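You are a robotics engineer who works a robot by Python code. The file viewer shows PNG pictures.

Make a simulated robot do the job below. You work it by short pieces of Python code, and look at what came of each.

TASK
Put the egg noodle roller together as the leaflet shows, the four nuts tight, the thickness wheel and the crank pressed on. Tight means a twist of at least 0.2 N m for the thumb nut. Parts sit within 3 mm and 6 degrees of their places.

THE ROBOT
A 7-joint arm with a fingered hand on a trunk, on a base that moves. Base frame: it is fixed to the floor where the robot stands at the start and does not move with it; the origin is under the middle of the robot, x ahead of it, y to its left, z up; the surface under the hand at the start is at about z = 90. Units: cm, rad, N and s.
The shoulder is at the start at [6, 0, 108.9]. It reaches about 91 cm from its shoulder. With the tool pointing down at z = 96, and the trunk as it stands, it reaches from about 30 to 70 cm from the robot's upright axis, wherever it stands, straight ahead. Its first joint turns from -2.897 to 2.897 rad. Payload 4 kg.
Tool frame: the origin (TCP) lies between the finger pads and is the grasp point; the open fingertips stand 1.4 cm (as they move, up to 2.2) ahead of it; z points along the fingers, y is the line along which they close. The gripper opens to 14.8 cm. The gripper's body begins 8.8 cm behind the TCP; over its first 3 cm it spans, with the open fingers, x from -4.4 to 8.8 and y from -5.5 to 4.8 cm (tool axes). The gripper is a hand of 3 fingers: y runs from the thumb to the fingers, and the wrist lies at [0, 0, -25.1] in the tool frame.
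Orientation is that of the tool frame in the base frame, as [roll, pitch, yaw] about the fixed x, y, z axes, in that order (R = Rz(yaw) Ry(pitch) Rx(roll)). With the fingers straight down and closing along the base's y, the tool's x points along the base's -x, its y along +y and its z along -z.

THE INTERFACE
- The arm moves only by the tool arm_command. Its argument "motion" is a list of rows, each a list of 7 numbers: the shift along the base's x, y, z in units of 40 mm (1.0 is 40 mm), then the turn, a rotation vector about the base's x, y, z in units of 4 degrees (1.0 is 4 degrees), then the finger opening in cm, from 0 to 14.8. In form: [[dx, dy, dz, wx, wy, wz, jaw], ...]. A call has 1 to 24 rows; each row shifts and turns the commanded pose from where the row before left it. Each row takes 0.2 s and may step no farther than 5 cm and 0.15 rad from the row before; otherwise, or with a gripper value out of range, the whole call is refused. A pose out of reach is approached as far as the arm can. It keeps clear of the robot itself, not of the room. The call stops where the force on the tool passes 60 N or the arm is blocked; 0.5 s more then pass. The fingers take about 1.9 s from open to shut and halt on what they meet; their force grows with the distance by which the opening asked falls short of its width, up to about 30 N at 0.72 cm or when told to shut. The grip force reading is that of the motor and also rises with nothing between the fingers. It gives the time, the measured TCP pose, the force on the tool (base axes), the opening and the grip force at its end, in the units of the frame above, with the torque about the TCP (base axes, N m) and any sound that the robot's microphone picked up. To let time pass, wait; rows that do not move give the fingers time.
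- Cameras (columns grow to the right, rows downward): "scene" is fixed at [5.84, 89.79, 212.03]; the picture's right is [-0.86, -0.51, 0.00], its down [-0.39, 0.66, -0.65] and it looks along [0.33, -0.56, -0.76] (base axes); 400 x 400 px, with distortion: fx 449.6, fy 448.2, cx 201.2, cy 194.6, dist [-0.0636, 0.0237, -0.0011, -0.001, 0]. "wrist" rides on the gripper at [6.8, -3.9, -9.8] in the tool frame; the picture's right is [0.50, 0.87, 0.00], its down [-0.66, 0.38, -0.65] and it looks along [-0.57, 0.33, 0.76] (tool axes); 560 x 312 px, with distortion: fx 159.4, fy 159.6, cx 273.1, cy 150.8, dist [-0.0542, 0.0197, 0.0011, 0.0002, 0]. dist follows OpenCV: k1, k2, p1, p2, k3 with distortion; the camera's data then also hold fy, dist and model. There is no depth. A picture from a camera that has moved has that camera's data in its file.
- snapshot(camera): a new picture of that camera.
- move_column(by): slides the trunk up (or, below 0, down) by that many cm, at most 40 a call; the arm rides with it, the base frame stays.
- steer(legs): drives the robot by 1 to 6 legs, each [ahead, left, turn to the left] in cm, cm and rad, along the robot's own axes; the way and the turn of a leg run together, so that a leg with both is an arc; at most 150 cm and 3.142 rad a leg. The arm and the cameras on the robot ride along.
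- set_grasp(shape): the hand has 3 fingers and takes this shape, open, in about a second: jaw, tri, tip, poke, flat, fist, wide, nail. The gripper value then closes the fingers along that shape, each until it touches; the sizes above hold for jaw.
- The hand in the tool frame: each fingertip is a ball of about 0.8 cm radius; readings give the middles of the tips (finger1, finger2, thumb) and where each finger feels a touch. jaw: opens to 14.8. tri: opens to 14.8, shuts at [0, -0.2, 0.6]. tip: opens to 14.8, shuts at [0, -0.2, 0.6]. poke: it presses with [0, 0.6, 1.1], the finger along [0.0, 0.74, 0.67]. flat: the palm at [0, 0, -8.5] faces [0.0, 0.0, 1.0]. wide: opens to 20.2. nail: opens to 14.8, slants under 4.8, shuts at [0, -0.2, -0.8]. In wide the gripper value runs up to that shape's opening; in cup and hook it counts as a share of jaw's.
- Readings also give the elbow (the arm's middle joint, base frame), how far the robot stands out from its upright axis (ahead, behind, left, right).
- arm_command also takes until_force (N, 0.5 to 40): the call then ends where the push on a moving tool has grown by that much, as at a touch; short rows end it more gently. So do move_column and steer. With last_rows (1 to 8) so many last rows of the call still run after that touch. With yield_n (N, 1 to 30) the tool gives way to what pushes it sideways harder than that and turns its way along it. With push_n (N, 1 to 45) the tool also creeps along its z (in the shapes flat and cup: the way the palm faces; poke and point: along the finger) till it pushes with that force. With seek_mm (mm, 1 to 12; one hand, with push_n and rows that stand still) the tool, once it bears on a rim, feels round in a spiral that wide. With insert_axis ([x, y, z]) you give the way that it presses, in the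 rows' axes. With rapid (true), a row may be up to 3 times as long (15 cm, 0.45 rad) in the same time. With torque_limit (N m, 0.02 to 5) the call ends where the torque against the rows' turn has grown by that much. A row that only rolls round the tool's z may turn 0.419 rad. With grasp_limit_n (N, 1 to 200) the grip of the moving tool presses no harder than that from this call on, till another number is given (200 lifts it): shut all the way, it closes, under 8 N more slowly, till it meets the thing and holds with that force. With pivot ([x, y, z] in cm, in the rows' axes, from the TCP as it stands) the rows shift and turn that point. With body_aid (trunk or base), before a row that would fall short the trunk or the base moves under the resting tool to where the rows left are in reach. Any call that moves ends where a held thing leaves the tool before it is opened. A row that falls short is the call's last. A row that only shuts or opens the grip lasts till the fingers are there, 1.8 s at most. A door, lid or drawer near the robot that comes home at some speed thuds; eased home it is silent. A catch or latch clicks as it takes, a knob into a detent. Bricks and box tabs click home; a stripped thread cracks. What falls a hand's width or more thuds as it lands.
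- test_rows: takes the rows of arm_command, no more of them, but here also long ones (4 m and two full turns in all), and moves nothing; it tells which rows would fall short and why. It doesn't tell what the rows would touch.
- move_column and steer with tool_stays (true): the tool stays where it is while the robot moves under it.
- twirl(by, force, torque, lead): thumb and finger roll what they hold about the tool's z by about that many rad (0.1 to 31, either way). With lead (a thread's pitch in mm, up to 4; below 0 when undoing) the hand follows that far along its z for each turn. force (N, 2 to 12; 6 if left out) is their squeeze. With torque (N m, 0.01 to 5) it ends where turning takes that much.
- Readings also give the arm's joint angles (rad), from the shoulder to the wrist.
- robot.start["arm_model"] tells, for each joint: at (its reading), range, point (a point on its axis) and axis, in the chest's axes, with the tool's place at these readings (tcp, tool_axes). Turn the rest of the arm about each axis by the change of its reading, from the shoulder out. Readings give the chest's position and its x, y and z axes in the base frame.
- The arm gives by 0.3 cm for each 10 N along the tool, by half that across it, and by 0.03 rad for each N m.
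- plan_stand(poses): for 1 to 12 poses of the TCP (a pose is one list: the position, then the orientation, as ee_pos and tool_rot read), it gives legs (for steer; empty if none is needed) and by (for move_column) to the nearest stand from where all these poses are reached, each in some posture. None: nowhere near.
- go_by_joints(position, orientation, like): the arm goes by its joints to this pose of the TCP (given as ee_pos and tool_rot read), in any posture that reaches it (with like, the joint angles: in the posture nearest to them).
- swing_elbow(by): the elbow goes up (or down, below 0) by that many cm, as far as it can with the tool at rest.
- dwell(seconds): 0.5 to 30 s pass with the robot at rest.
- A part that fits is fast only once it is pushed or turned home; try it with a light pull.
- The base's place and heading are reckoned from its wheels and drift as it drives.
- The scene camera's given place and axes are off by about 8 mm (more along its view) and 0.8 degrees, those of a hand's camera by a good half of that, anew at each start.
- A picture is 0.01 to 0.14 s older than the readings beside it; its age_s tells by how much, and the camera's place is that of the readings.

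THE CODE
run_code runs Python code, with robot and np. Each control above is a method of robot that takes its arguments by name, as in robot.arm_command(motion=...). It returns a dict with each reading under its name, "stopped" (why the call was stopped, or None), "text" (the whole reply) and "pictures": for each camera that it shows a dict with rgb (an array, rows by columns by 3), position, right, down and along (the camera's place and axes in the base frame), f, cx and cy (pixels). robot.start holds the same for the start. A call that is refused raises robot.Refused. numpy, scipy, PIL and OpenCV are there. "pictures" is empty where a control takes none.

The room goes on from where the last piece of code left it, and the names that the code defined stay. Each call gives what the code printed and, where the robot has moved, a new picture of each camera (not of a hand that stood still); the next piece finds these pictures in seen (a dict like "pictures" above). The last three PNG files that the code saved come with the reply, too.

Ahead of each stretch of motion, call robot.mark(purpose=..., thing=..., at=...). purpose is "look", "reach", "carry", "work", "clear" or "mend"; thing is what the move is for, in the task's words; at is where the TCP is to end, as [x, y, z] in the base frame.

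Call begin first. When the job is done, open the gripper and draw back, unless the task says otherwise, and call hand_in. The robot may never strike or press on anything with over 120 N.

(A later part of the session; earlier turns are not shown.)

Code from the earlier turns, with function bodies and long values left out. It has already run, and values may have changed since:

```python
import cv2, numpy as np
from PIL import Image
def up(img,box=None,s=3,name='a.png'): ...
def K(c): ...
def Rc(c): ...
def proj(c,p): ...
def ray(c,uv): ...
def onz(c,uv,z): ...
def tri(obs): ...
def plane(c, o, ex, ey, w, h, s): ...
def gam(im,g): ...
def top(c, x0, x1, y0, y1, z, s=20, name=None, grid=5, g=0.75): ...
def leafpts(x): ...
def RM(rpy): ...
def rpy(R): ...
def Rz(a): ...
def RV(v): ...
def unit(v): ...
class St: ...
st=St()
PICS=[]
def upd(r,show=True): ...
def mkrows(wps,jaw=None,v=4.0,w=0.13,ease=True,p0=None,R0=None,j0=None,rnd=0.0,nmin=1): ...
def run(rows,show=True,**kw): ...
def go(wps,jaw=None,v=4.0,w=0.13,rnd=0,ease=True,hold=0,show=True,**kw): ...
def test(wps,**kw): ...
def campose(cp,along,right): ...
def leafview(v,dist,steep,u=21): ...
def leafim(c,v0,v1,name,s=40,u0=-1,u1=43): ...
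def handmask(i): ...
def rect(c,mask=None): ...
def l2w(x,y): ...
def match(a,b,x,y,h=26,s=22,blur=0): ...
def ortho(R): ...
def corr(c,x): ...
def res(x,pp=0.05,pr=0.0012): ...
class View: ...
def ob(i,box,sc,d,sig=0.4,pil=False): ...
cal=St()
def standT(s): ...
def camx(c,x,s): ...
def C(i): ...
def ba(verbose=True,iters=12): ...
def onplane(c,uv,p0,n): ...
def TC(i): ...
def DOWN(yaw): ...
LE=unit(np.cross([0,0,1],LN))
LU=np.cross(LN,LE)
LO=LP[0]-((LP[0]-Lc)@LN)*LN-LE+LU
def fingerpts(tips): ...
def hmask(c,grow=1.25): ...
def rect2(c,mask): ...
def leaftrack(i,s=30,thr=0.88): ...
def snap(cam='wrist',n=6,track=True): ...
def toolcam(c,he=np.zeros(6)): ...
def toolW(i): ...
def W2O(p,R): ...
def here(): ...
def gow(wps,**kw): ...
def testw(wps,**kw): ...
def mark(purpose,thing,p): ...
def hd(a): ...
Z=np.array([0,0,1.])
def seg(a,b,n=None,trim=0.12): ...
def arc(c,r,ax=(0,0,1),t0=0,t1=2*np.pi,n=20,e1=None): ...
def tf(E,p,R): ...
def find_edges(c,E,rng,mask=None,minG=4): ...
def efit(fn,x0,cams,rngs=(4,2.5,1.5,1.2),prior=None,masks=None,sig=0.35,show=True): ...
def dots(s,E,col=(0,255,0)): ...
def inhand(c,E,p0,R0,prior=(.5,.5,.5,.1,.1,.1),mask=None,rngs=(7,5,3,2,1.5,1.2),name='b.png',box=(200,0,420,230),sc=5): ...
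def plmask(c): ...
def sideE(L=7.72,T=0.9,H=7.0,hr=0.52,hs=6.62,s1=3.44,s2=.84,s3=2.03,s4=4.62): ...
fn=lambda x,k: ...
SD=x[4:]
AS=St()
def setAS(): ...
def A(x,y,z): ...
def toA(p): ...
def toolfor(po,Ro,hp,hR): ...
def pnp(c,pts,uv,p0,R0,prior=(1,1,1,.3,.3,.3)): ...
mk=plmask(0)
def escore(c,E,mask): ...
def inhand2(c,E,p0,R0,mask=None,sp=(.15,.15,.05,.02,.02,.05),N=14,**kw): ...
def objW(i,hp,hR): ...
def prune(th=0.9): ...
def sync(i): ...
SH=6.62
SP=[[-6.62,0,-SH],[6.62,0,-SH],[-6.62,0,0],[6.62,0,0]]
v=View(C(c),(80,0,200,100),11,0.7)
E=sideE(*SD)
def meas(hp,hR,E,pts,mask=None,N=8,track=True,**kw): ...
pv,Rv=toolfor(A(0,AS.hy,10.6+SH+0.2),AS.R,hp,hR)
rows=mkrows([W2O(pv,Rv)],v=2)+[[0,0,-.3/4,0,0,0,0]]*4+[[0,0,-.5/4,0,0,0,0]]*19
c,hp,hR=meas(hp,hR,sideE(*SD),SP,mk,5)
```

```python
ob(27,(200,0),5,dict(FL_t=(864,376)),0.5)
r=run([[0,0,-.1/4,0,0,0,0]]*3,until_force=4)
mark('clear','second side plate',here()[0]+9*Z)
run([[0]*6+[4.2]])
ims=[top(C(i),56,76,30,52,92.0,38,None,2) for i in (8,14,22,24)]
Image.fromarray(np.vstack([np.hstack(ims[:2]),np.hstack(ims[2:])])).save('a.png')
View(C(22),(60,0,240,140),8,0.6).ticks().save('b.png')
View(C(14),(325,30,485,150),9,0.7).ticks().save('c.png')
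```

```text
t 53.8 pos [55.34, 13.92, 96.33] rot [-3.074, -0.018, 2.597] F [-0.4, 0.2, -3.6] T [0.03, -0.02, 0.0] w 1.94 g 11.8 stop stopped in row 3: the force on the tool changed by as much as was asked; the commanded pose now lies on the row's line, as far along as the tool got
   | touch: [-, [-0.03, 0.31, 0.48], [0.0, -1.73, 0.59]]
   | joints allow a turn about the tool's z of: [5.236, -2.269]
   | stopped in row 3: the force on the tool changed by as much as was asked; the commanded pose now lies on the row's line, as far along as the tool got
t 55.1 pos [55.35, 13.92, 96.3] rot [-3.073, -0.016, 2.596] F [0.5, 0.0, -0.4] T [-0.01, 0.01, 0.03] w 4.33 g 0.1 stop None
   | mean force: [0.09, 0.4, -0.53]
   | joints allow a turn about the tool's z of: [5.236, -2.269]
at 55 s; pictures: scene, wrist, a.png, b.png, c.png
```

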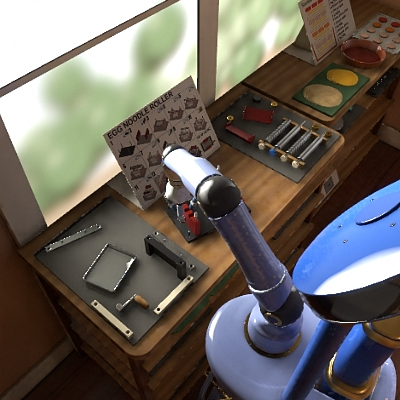

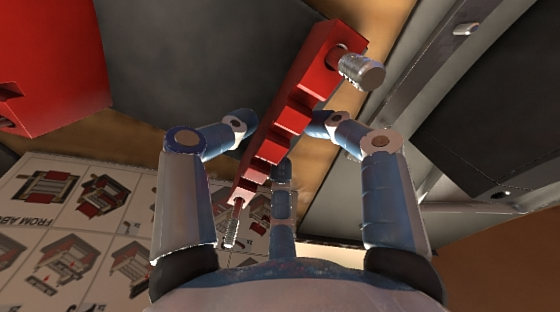

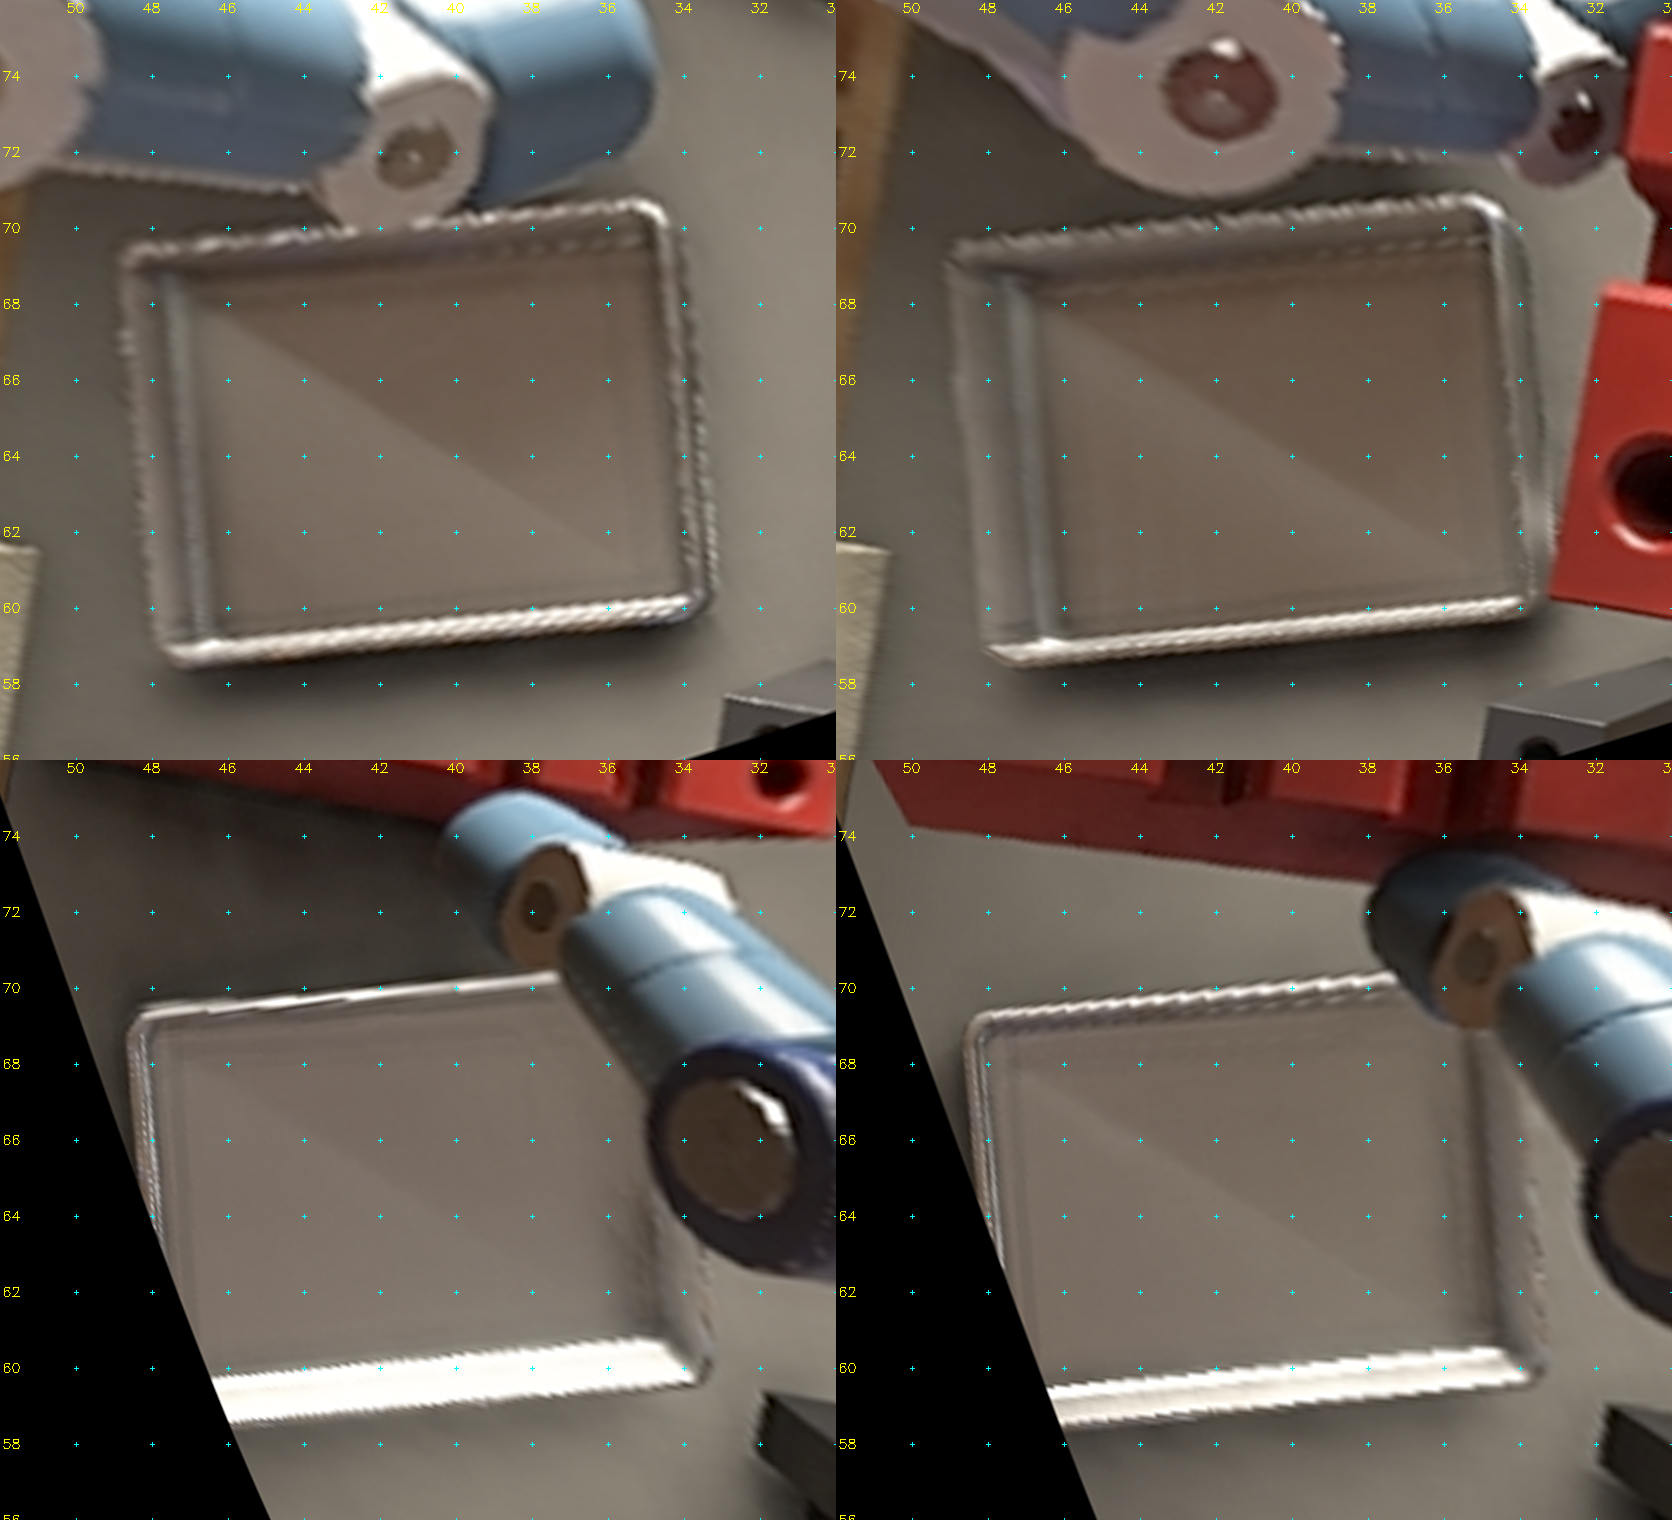

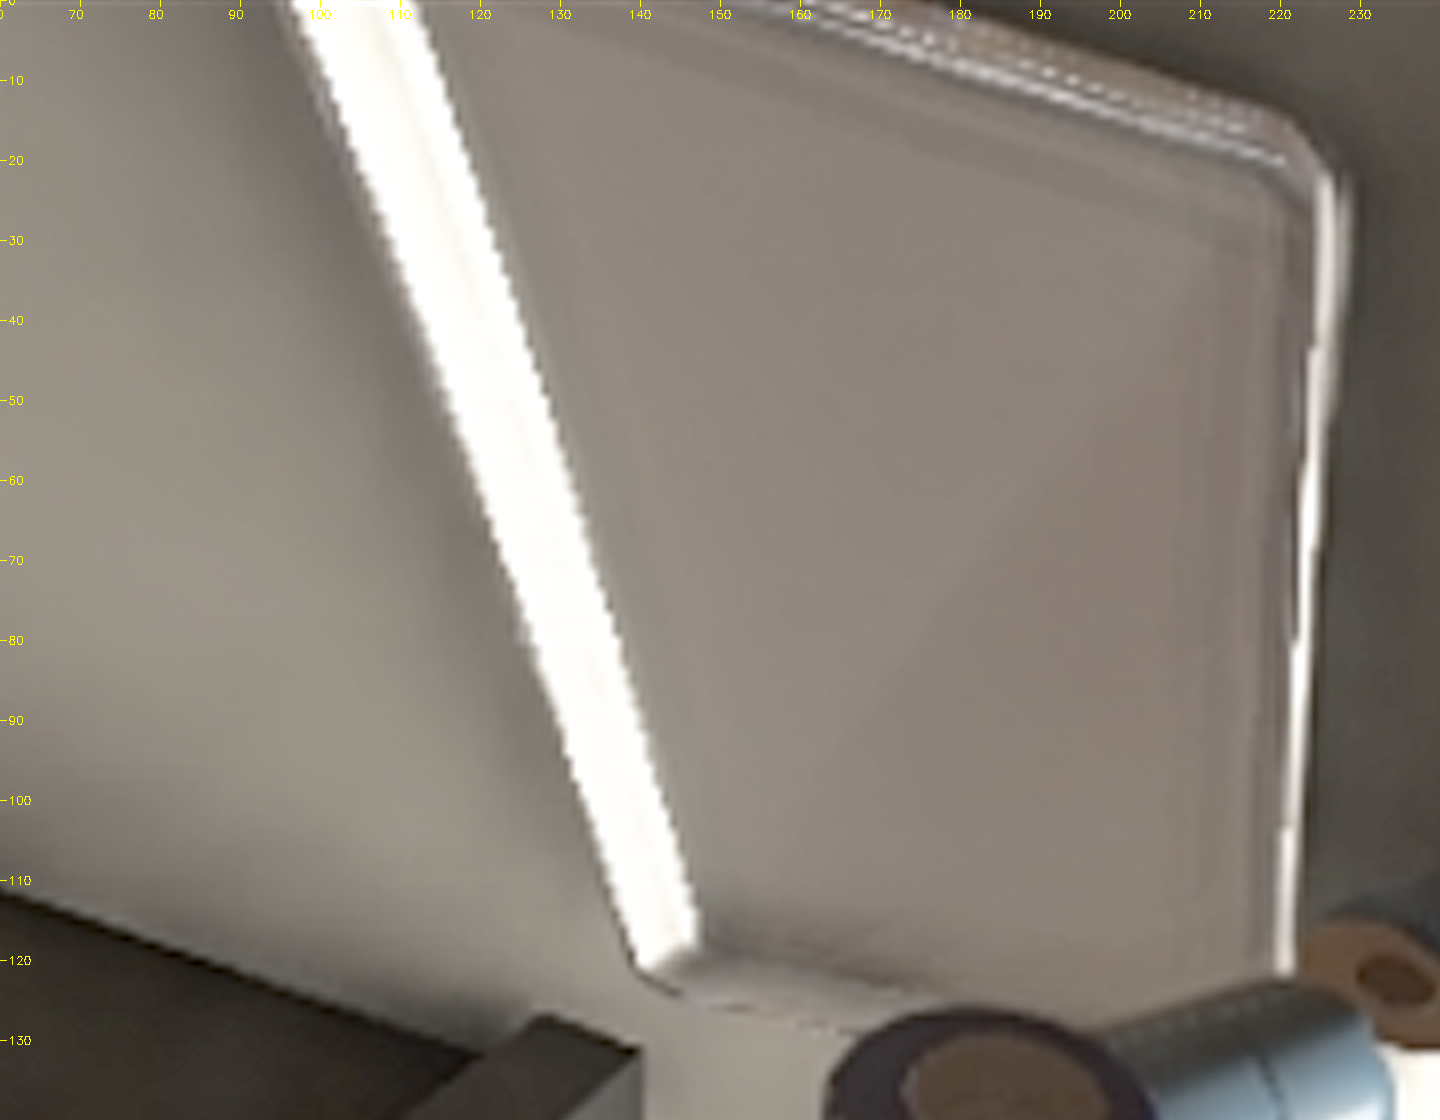

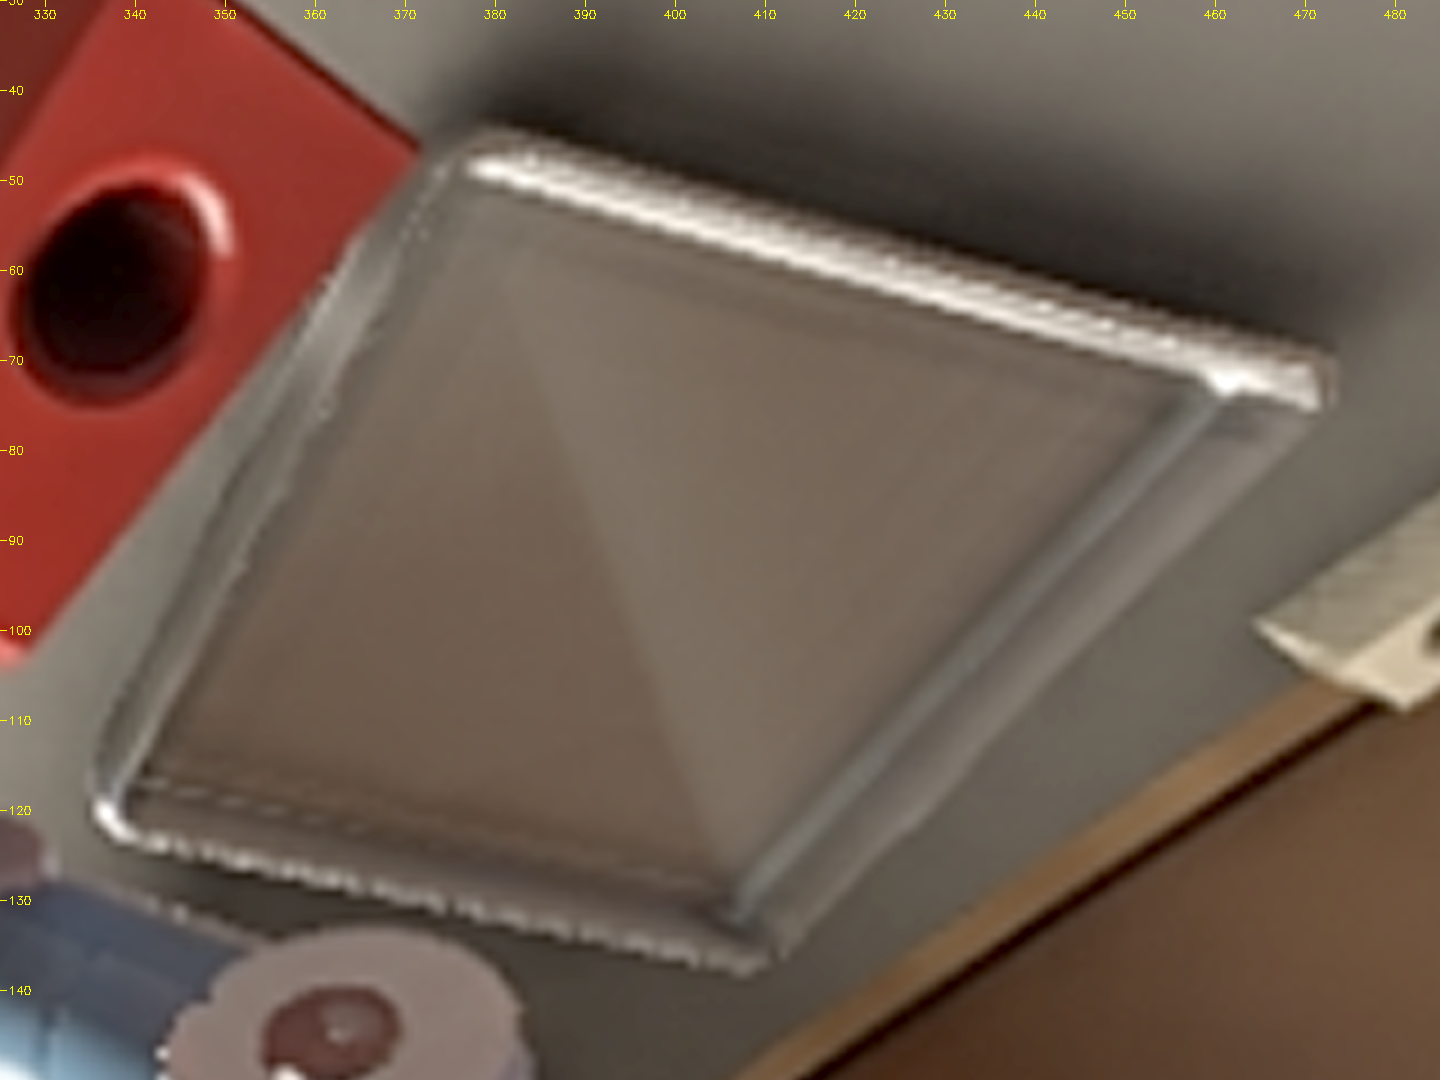

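```python
def trayE(a=5.5,b=7.25,z=0):
    return np.concatenate([seg([-a,-b,z],[-a,b,z],30,.8),seg([a,-b,z],[a,b,z],30,.8),seg([-a,-b,z],[a,-b,z],24,.8),seg([-a,b,z],[a,b,z],24,.8)])
cT=np.array([64.65,41.15,92.25]); aT=0.087
RT=DOWN(aT+np.pi/2); gT=np.r_[(cT+1.5*hd(aT))[:2],92.5]
p,R=here()
mark('reach','tray',gT)
gow([(p+9.3*Z,None,4.2),((61,30,106),DOWN(2.0),7.0),(gT+8*Z,RT,7.6),(gT+4.0*Z,RT,7.6)],rnd=2.5,v=4.2)
c=snap()
top(C(c),55,75,30,53,92.25,45,'a.png',1)
v=View(C(c),None,3,0.7).dots(tf(trayE(),cT,Rz(aT))).save('b.png')
```

```text
t 58.3 pos [66.5, 41.27, 96.64] rot [-3.142, -0.003, 1.66] F [0.3, -0.2, -0.4] T [0.01, 0.02, 0.02] w 7.54 g 0.0 stop None
   | joints allow a turn about the tool's z of: [3.665, -3.665]
pic 28 wrist
at 58 s; pictures: scene, wrist, a.png, b.png
```

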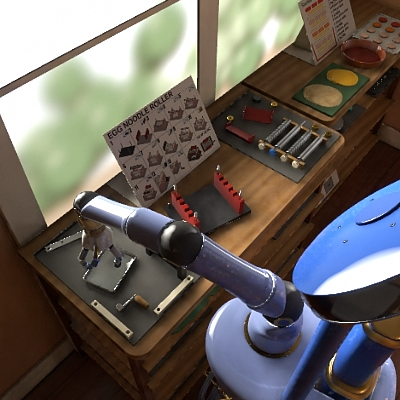

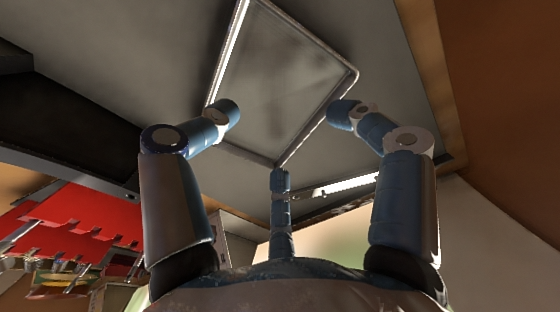

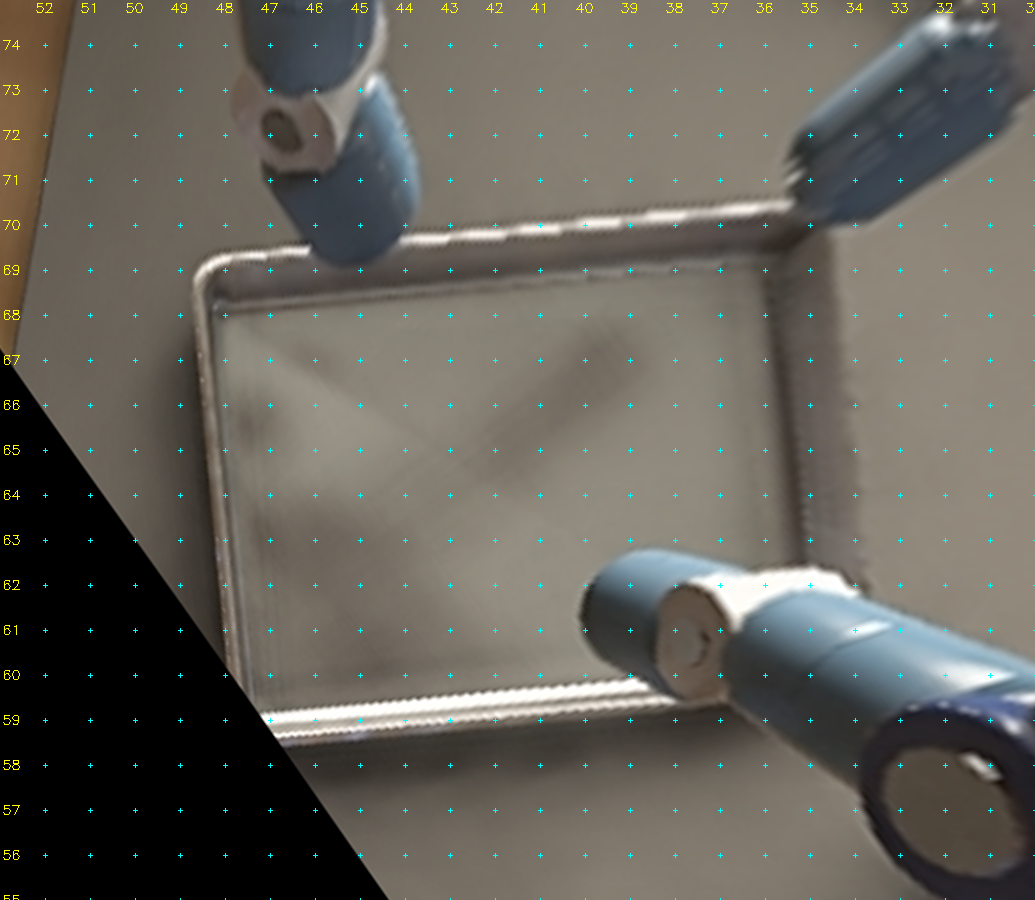

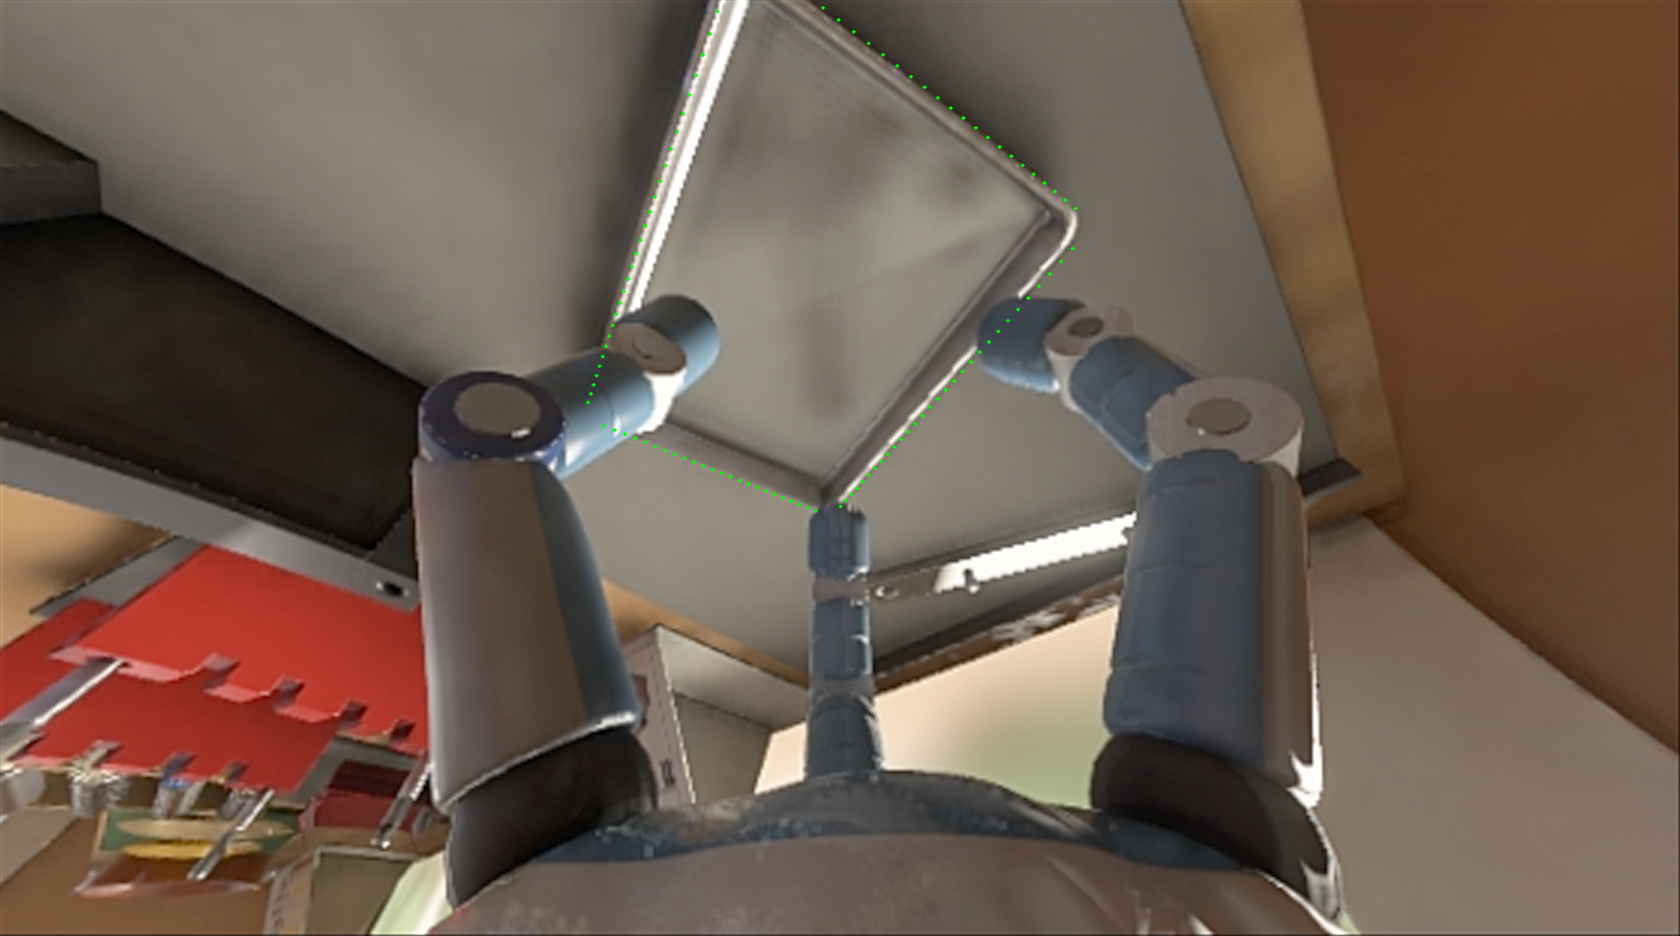

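```python
x=efit(lambda y,k:tf(trayE(y[4],y[5]),y[:3],Rz(y[3])),np.r_[cT,aT,5.45,7.2],[C(i) for i in(22,24,28)],masks=[hmask(PICS[i]) for i in(22,24,28)],rngs=(1.5,1.2),prior=[.2,.2,.2,.02,.2,.2])
cT=x[:3]; aT=x[3]; TD=x[4:]
RT=DOWN(aT+np.pi/2); gT=np.r_[(cT+1.5*hd(aT))[:2],92.9]
sync(28)
gow([(gT,RT)],v=2.5)
r=run([[0,0,-.2/4,0,0,0,7.6]]*6,until_force=3)
```

```text
fit [64.5893 41.1192 92.1317  0.0886  5.4613  7.2106] sd [0.004 0.009 0.012 0.001 0.005 0.009] n 221 med px 0.29
t 59.1 pos [66.57, 40.96, 93.17] rot [3.14, -0.001, 1.66] F [-0.7, -0.3, 0.0] T [-0.04, -0.03, 0.02] w 7.54 g 0.1 stop None
   | joints allow a turn about the tool's z of: [3.665, -3.665]
t 60.4 pos [66.4, 41.26, 92.73] rot [3.14, -0.001, 1.66] F [0.4, -0.3, 1.5] T [-0.01, 0.01, -0.03] w 7.57 g 0.0 stop stopped in row 4: the force on the tool changed by as much as was asked; the commanded pose now lies on the row's line, as far along as the tool got
   | touch: [[4.17, 2.1, 1.46], [-4.02, 2.27, 1.42], -]
   | joints allow a turn about the tool's z of: [3.665, -3.665]
   | stopped in row 4: the force on the tool changed by as much as was asked; the commanded pose now lies on the row's line, as far along as the tool got
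at 60 s; pictures: scene, wrist
```

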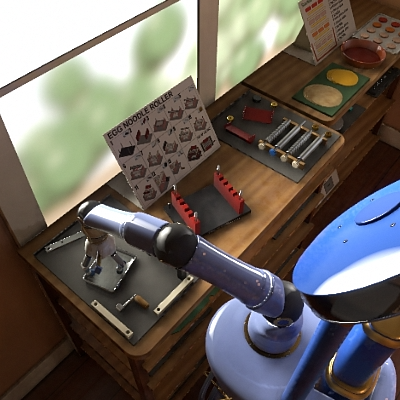

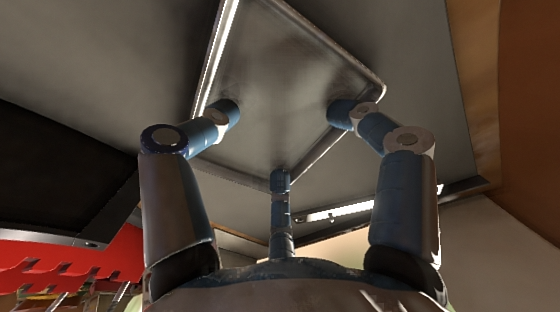

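```python
r=run([[0,0,.06/4,0,0,0,9.0],[0]*6+[10.0],[0]*6+[11.0],[0]*6+[11.0]]); print(r['fingertips'])
c=snap()
View(C(c),(120,0,460,220),5,0.7).save('b.png')
```

```text
t 62.9 pos [66.57, 41.13, 92.69] rot [-3.142, -0.003, 1.66] F [0.7, -0.7, 1.5] T [0.05, 0.13, 0.01] w 10.64 g 0.1 stop None
   | mean force: [0.13, -0.02, 1.11]
   | touch: [[5.48, 3.66, 0.46], [-5.52, 3.91, 0.36], [0.0, -6.66, 0.45]]
   | joints allow a turn about the tool's z of: [3.665, -3.665]
[[5.41, 2.89, 0.58], [-5.4, 2.99, 0.58], [0.0, -5.92, 0.55]]
pic 29 wrist
at 63 s; pictures: scene, wrist, b.png
```

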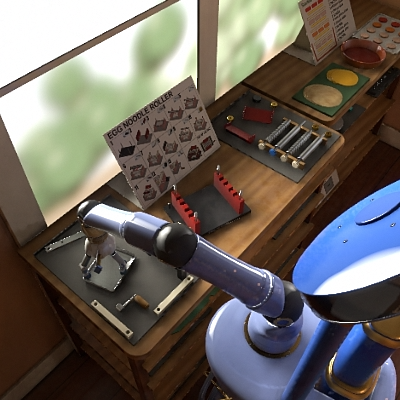

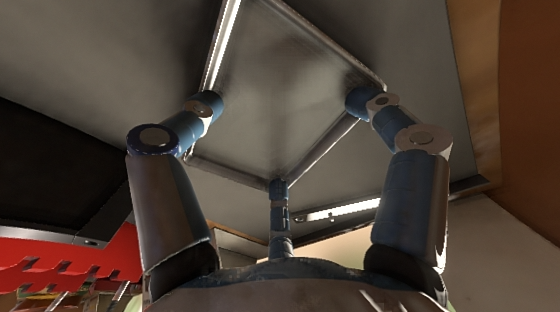

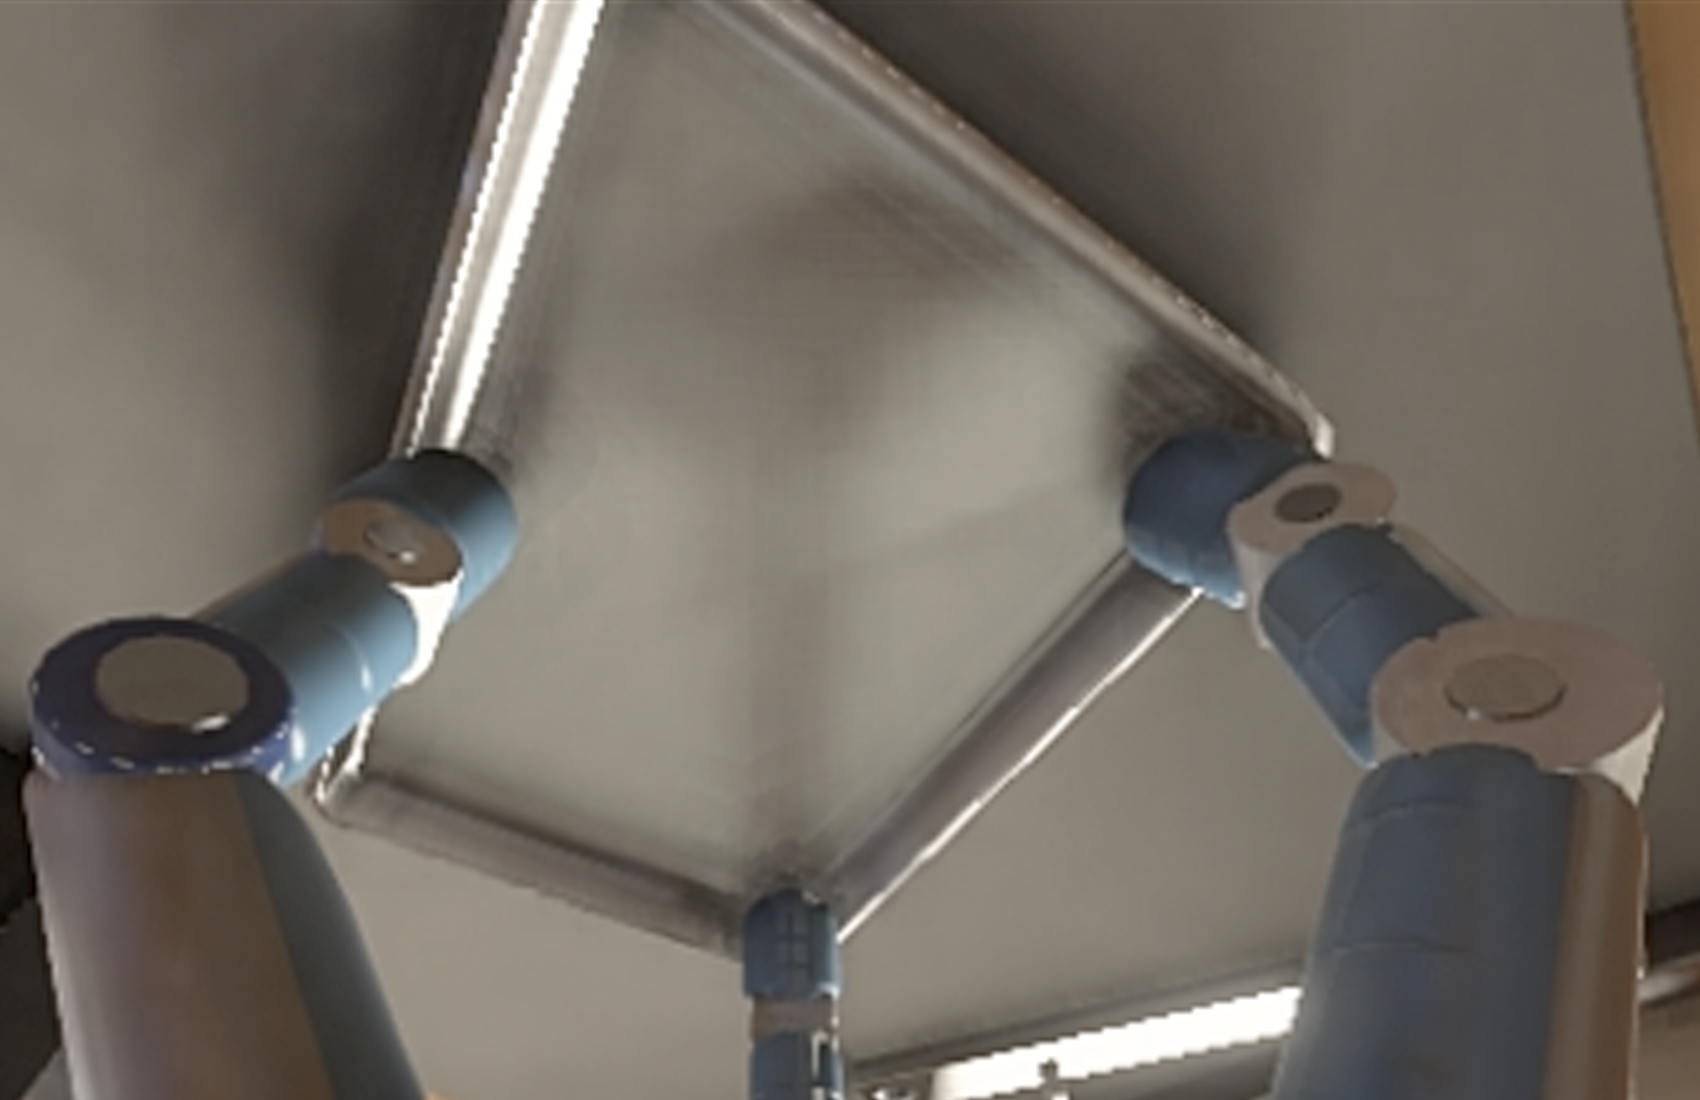

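```python
pt,Rt=toolW(29)
hpT,hRT=Rt.T@(cT-pt),Rt.T@Rz(aT); print(hpT,rpy(hRT))
mark('carry','tray',toolfor(A(0,0,1.5),AS.R,hpT,hRT)[0])
r=run([[0]*6+[11.4],[0,0,.3/4,0,0,0,11.4],[0,0,.7/4,0,0,0,11.4],[0,0,1/4,0,0,0,11.4],[0,0,1/4,0,0,0,11.4]]); print(r['fingertips'])
c=snap()
View(C(c),(120,0,460,220),5,0.7).save('b.png')
```

```text
[ 0.2963594  -1.52201021  0.51319909] [3.13957711 0.00231762 1.57298589]
t 65.4 pos [66.56, 41.02, 95.72] rot [3.14, -0.001, 1.66] F [-0.6, -0.4, -1.1] T [0.03, -0.03, 0.01] w 10.95 g 0.0 stop None
   | touch: [[6.04, 3.95, 0.58], [-5.8, 3.82, 0.55], [0.0, -6.52, 0.23]]
   | joints allow a turn about the tool's z of: [3.665, -3.665]
[[5.79, 3.13, 0.68], [-5.62, 3.09, 0.59], [0.04, -5.84, 0.58]]
pic 30 wrist
at 65 s; pictures: scene, wrist, b.png
```

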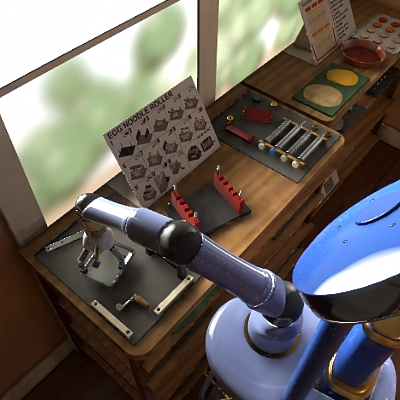

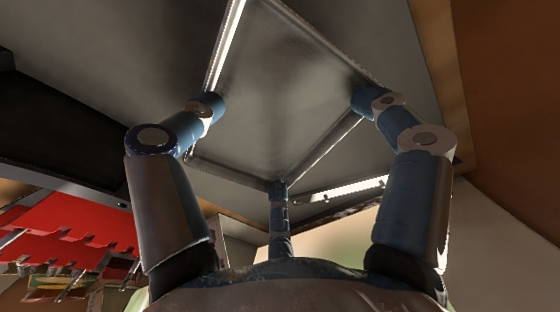

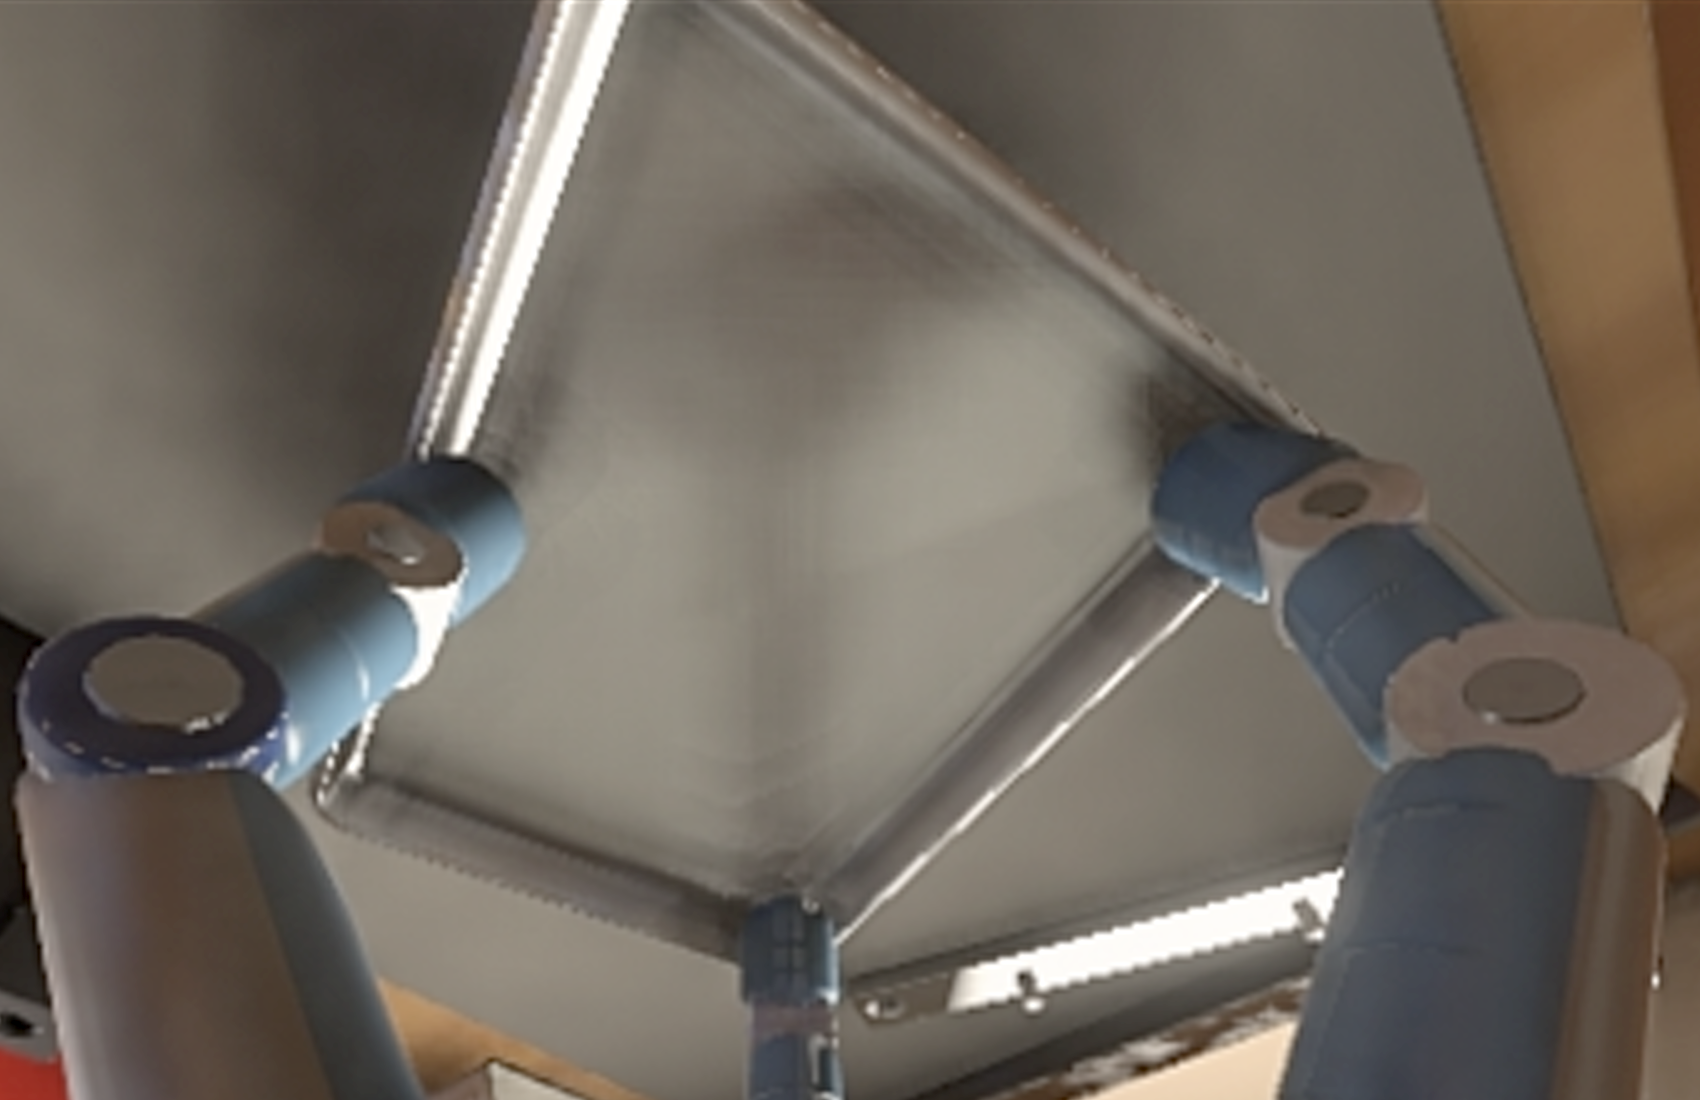

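```python
def leafz(i,u0,u1,v0,v1,s,name):
    im=plane(C(i),LO+u0*LE-v0*LU,LE,-LU,u1-u0,v1-v0,s).astype(float)
    wht=np.percentile(im.reshape(-1,3),80,axis=0); im=np.clip(im/wht*235,0,255).astype(np.uint8)
    if name: Image.fromarray(im).save(name)
    return im
leafz(4,17.8,34.2,5,12.3,100,'a.png')
leafz(4,1.5,17.9,5,12.3,100,'b.png')
```

```text
at 65 s; pictures: a.png, b.png
```

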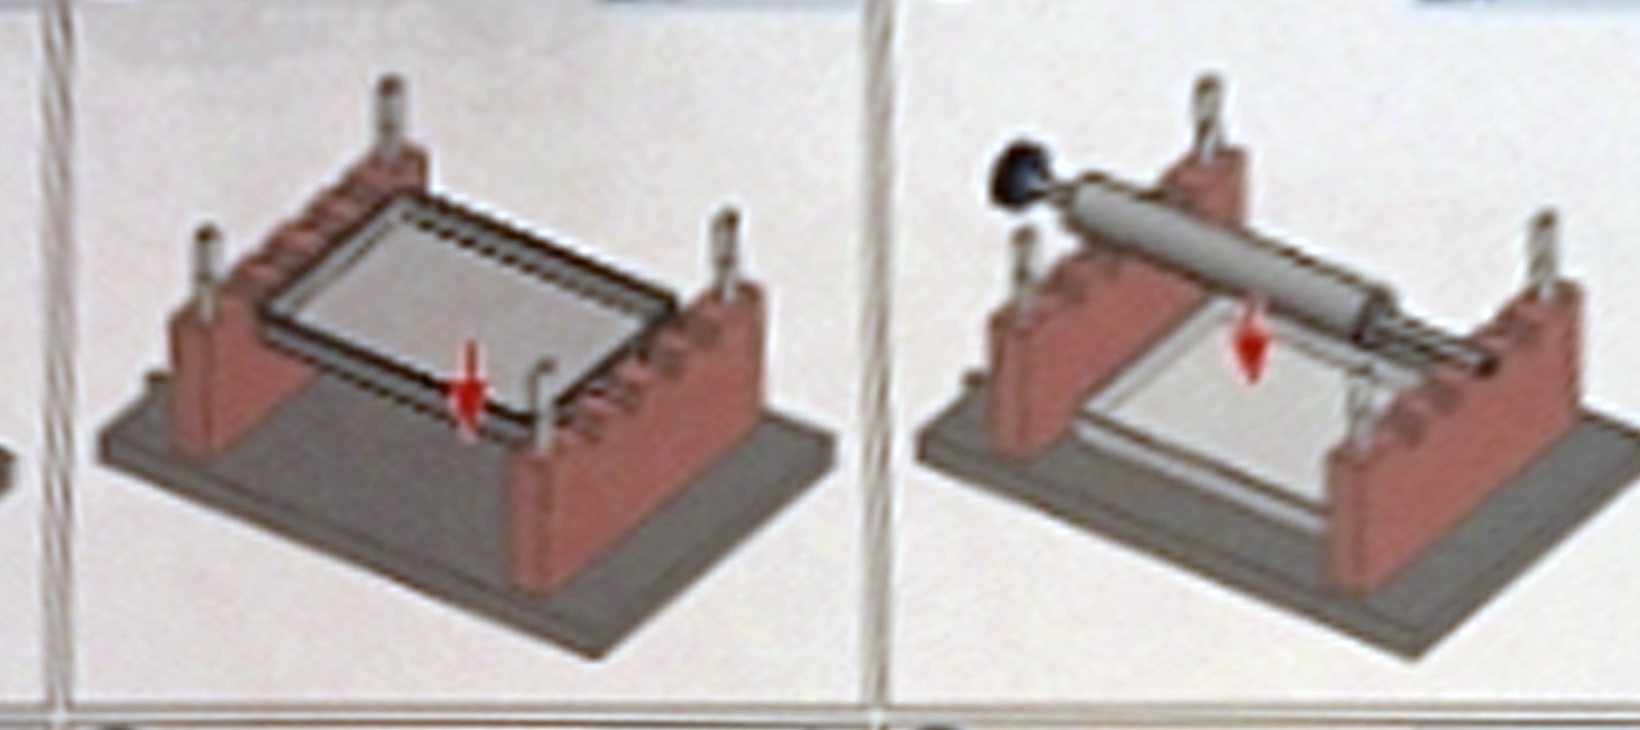

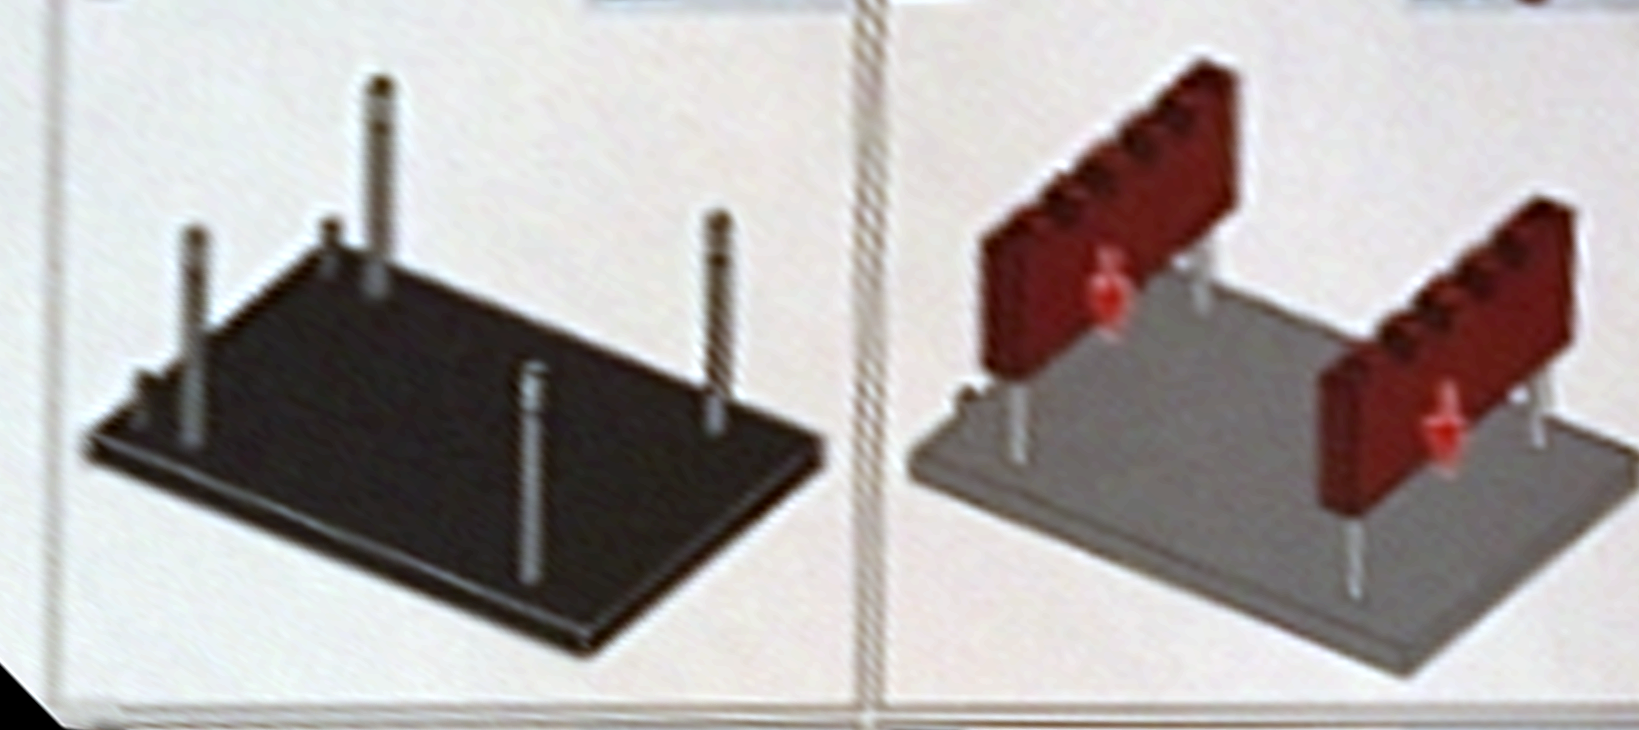

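```python
im=leafz(4,17.8,42.4,5,12.3,100,None).copy()
def aff(o): return lambda p:np.array(o)+np.array(p)@np.array([[13.83,-11.45],[-19.85,-7.85],[0,-20.05]])
def dr(im,f,pts,col=(0,255,0),closed=True): cv2.polylines(im,[np.round(f(pts)*16).astype(np.int32)],closed,col,1,cv2.LINE_AA,4)
for o,dz in(((467.4,437),5.1),((1286.4,437),0),((2105,437),0)):
    f=aff(o)
    dr(im,f,[[-8.36,12.35,0],[-8.36,-12.35,0],[8.36,-12.35,0]],(0,255,255),False)
    for s in(-1,1): dr(im,f,[[-7.85,s*8.5+.88,0],[-7.85,s*8.5-.88,0],[7.85,s*8.5-.88,0],[7.85,s*8.5-.88,6.62],[-7.85,s*8.5-.88,6.62],[-7.85,s*8.5+.88,6.62]],(0,255,255))
    dr(im,f,[[-5.46,7.2,1.5+dz],[5.46,7.2,1.5+dz],[5.46,-7.2,1.5+dz],[-5.46,-7.2,1.5+dz]]); dr(im,f,[[-5.46,7.2,dz],[-5.46,-7.2,dz]])
Image.fromarray(im[:,:1700]).save('a.png');Image.fromarray(im[:,850:]).save('b.png')
```

```text
at 65 s; pictures: a.png, b.png
```

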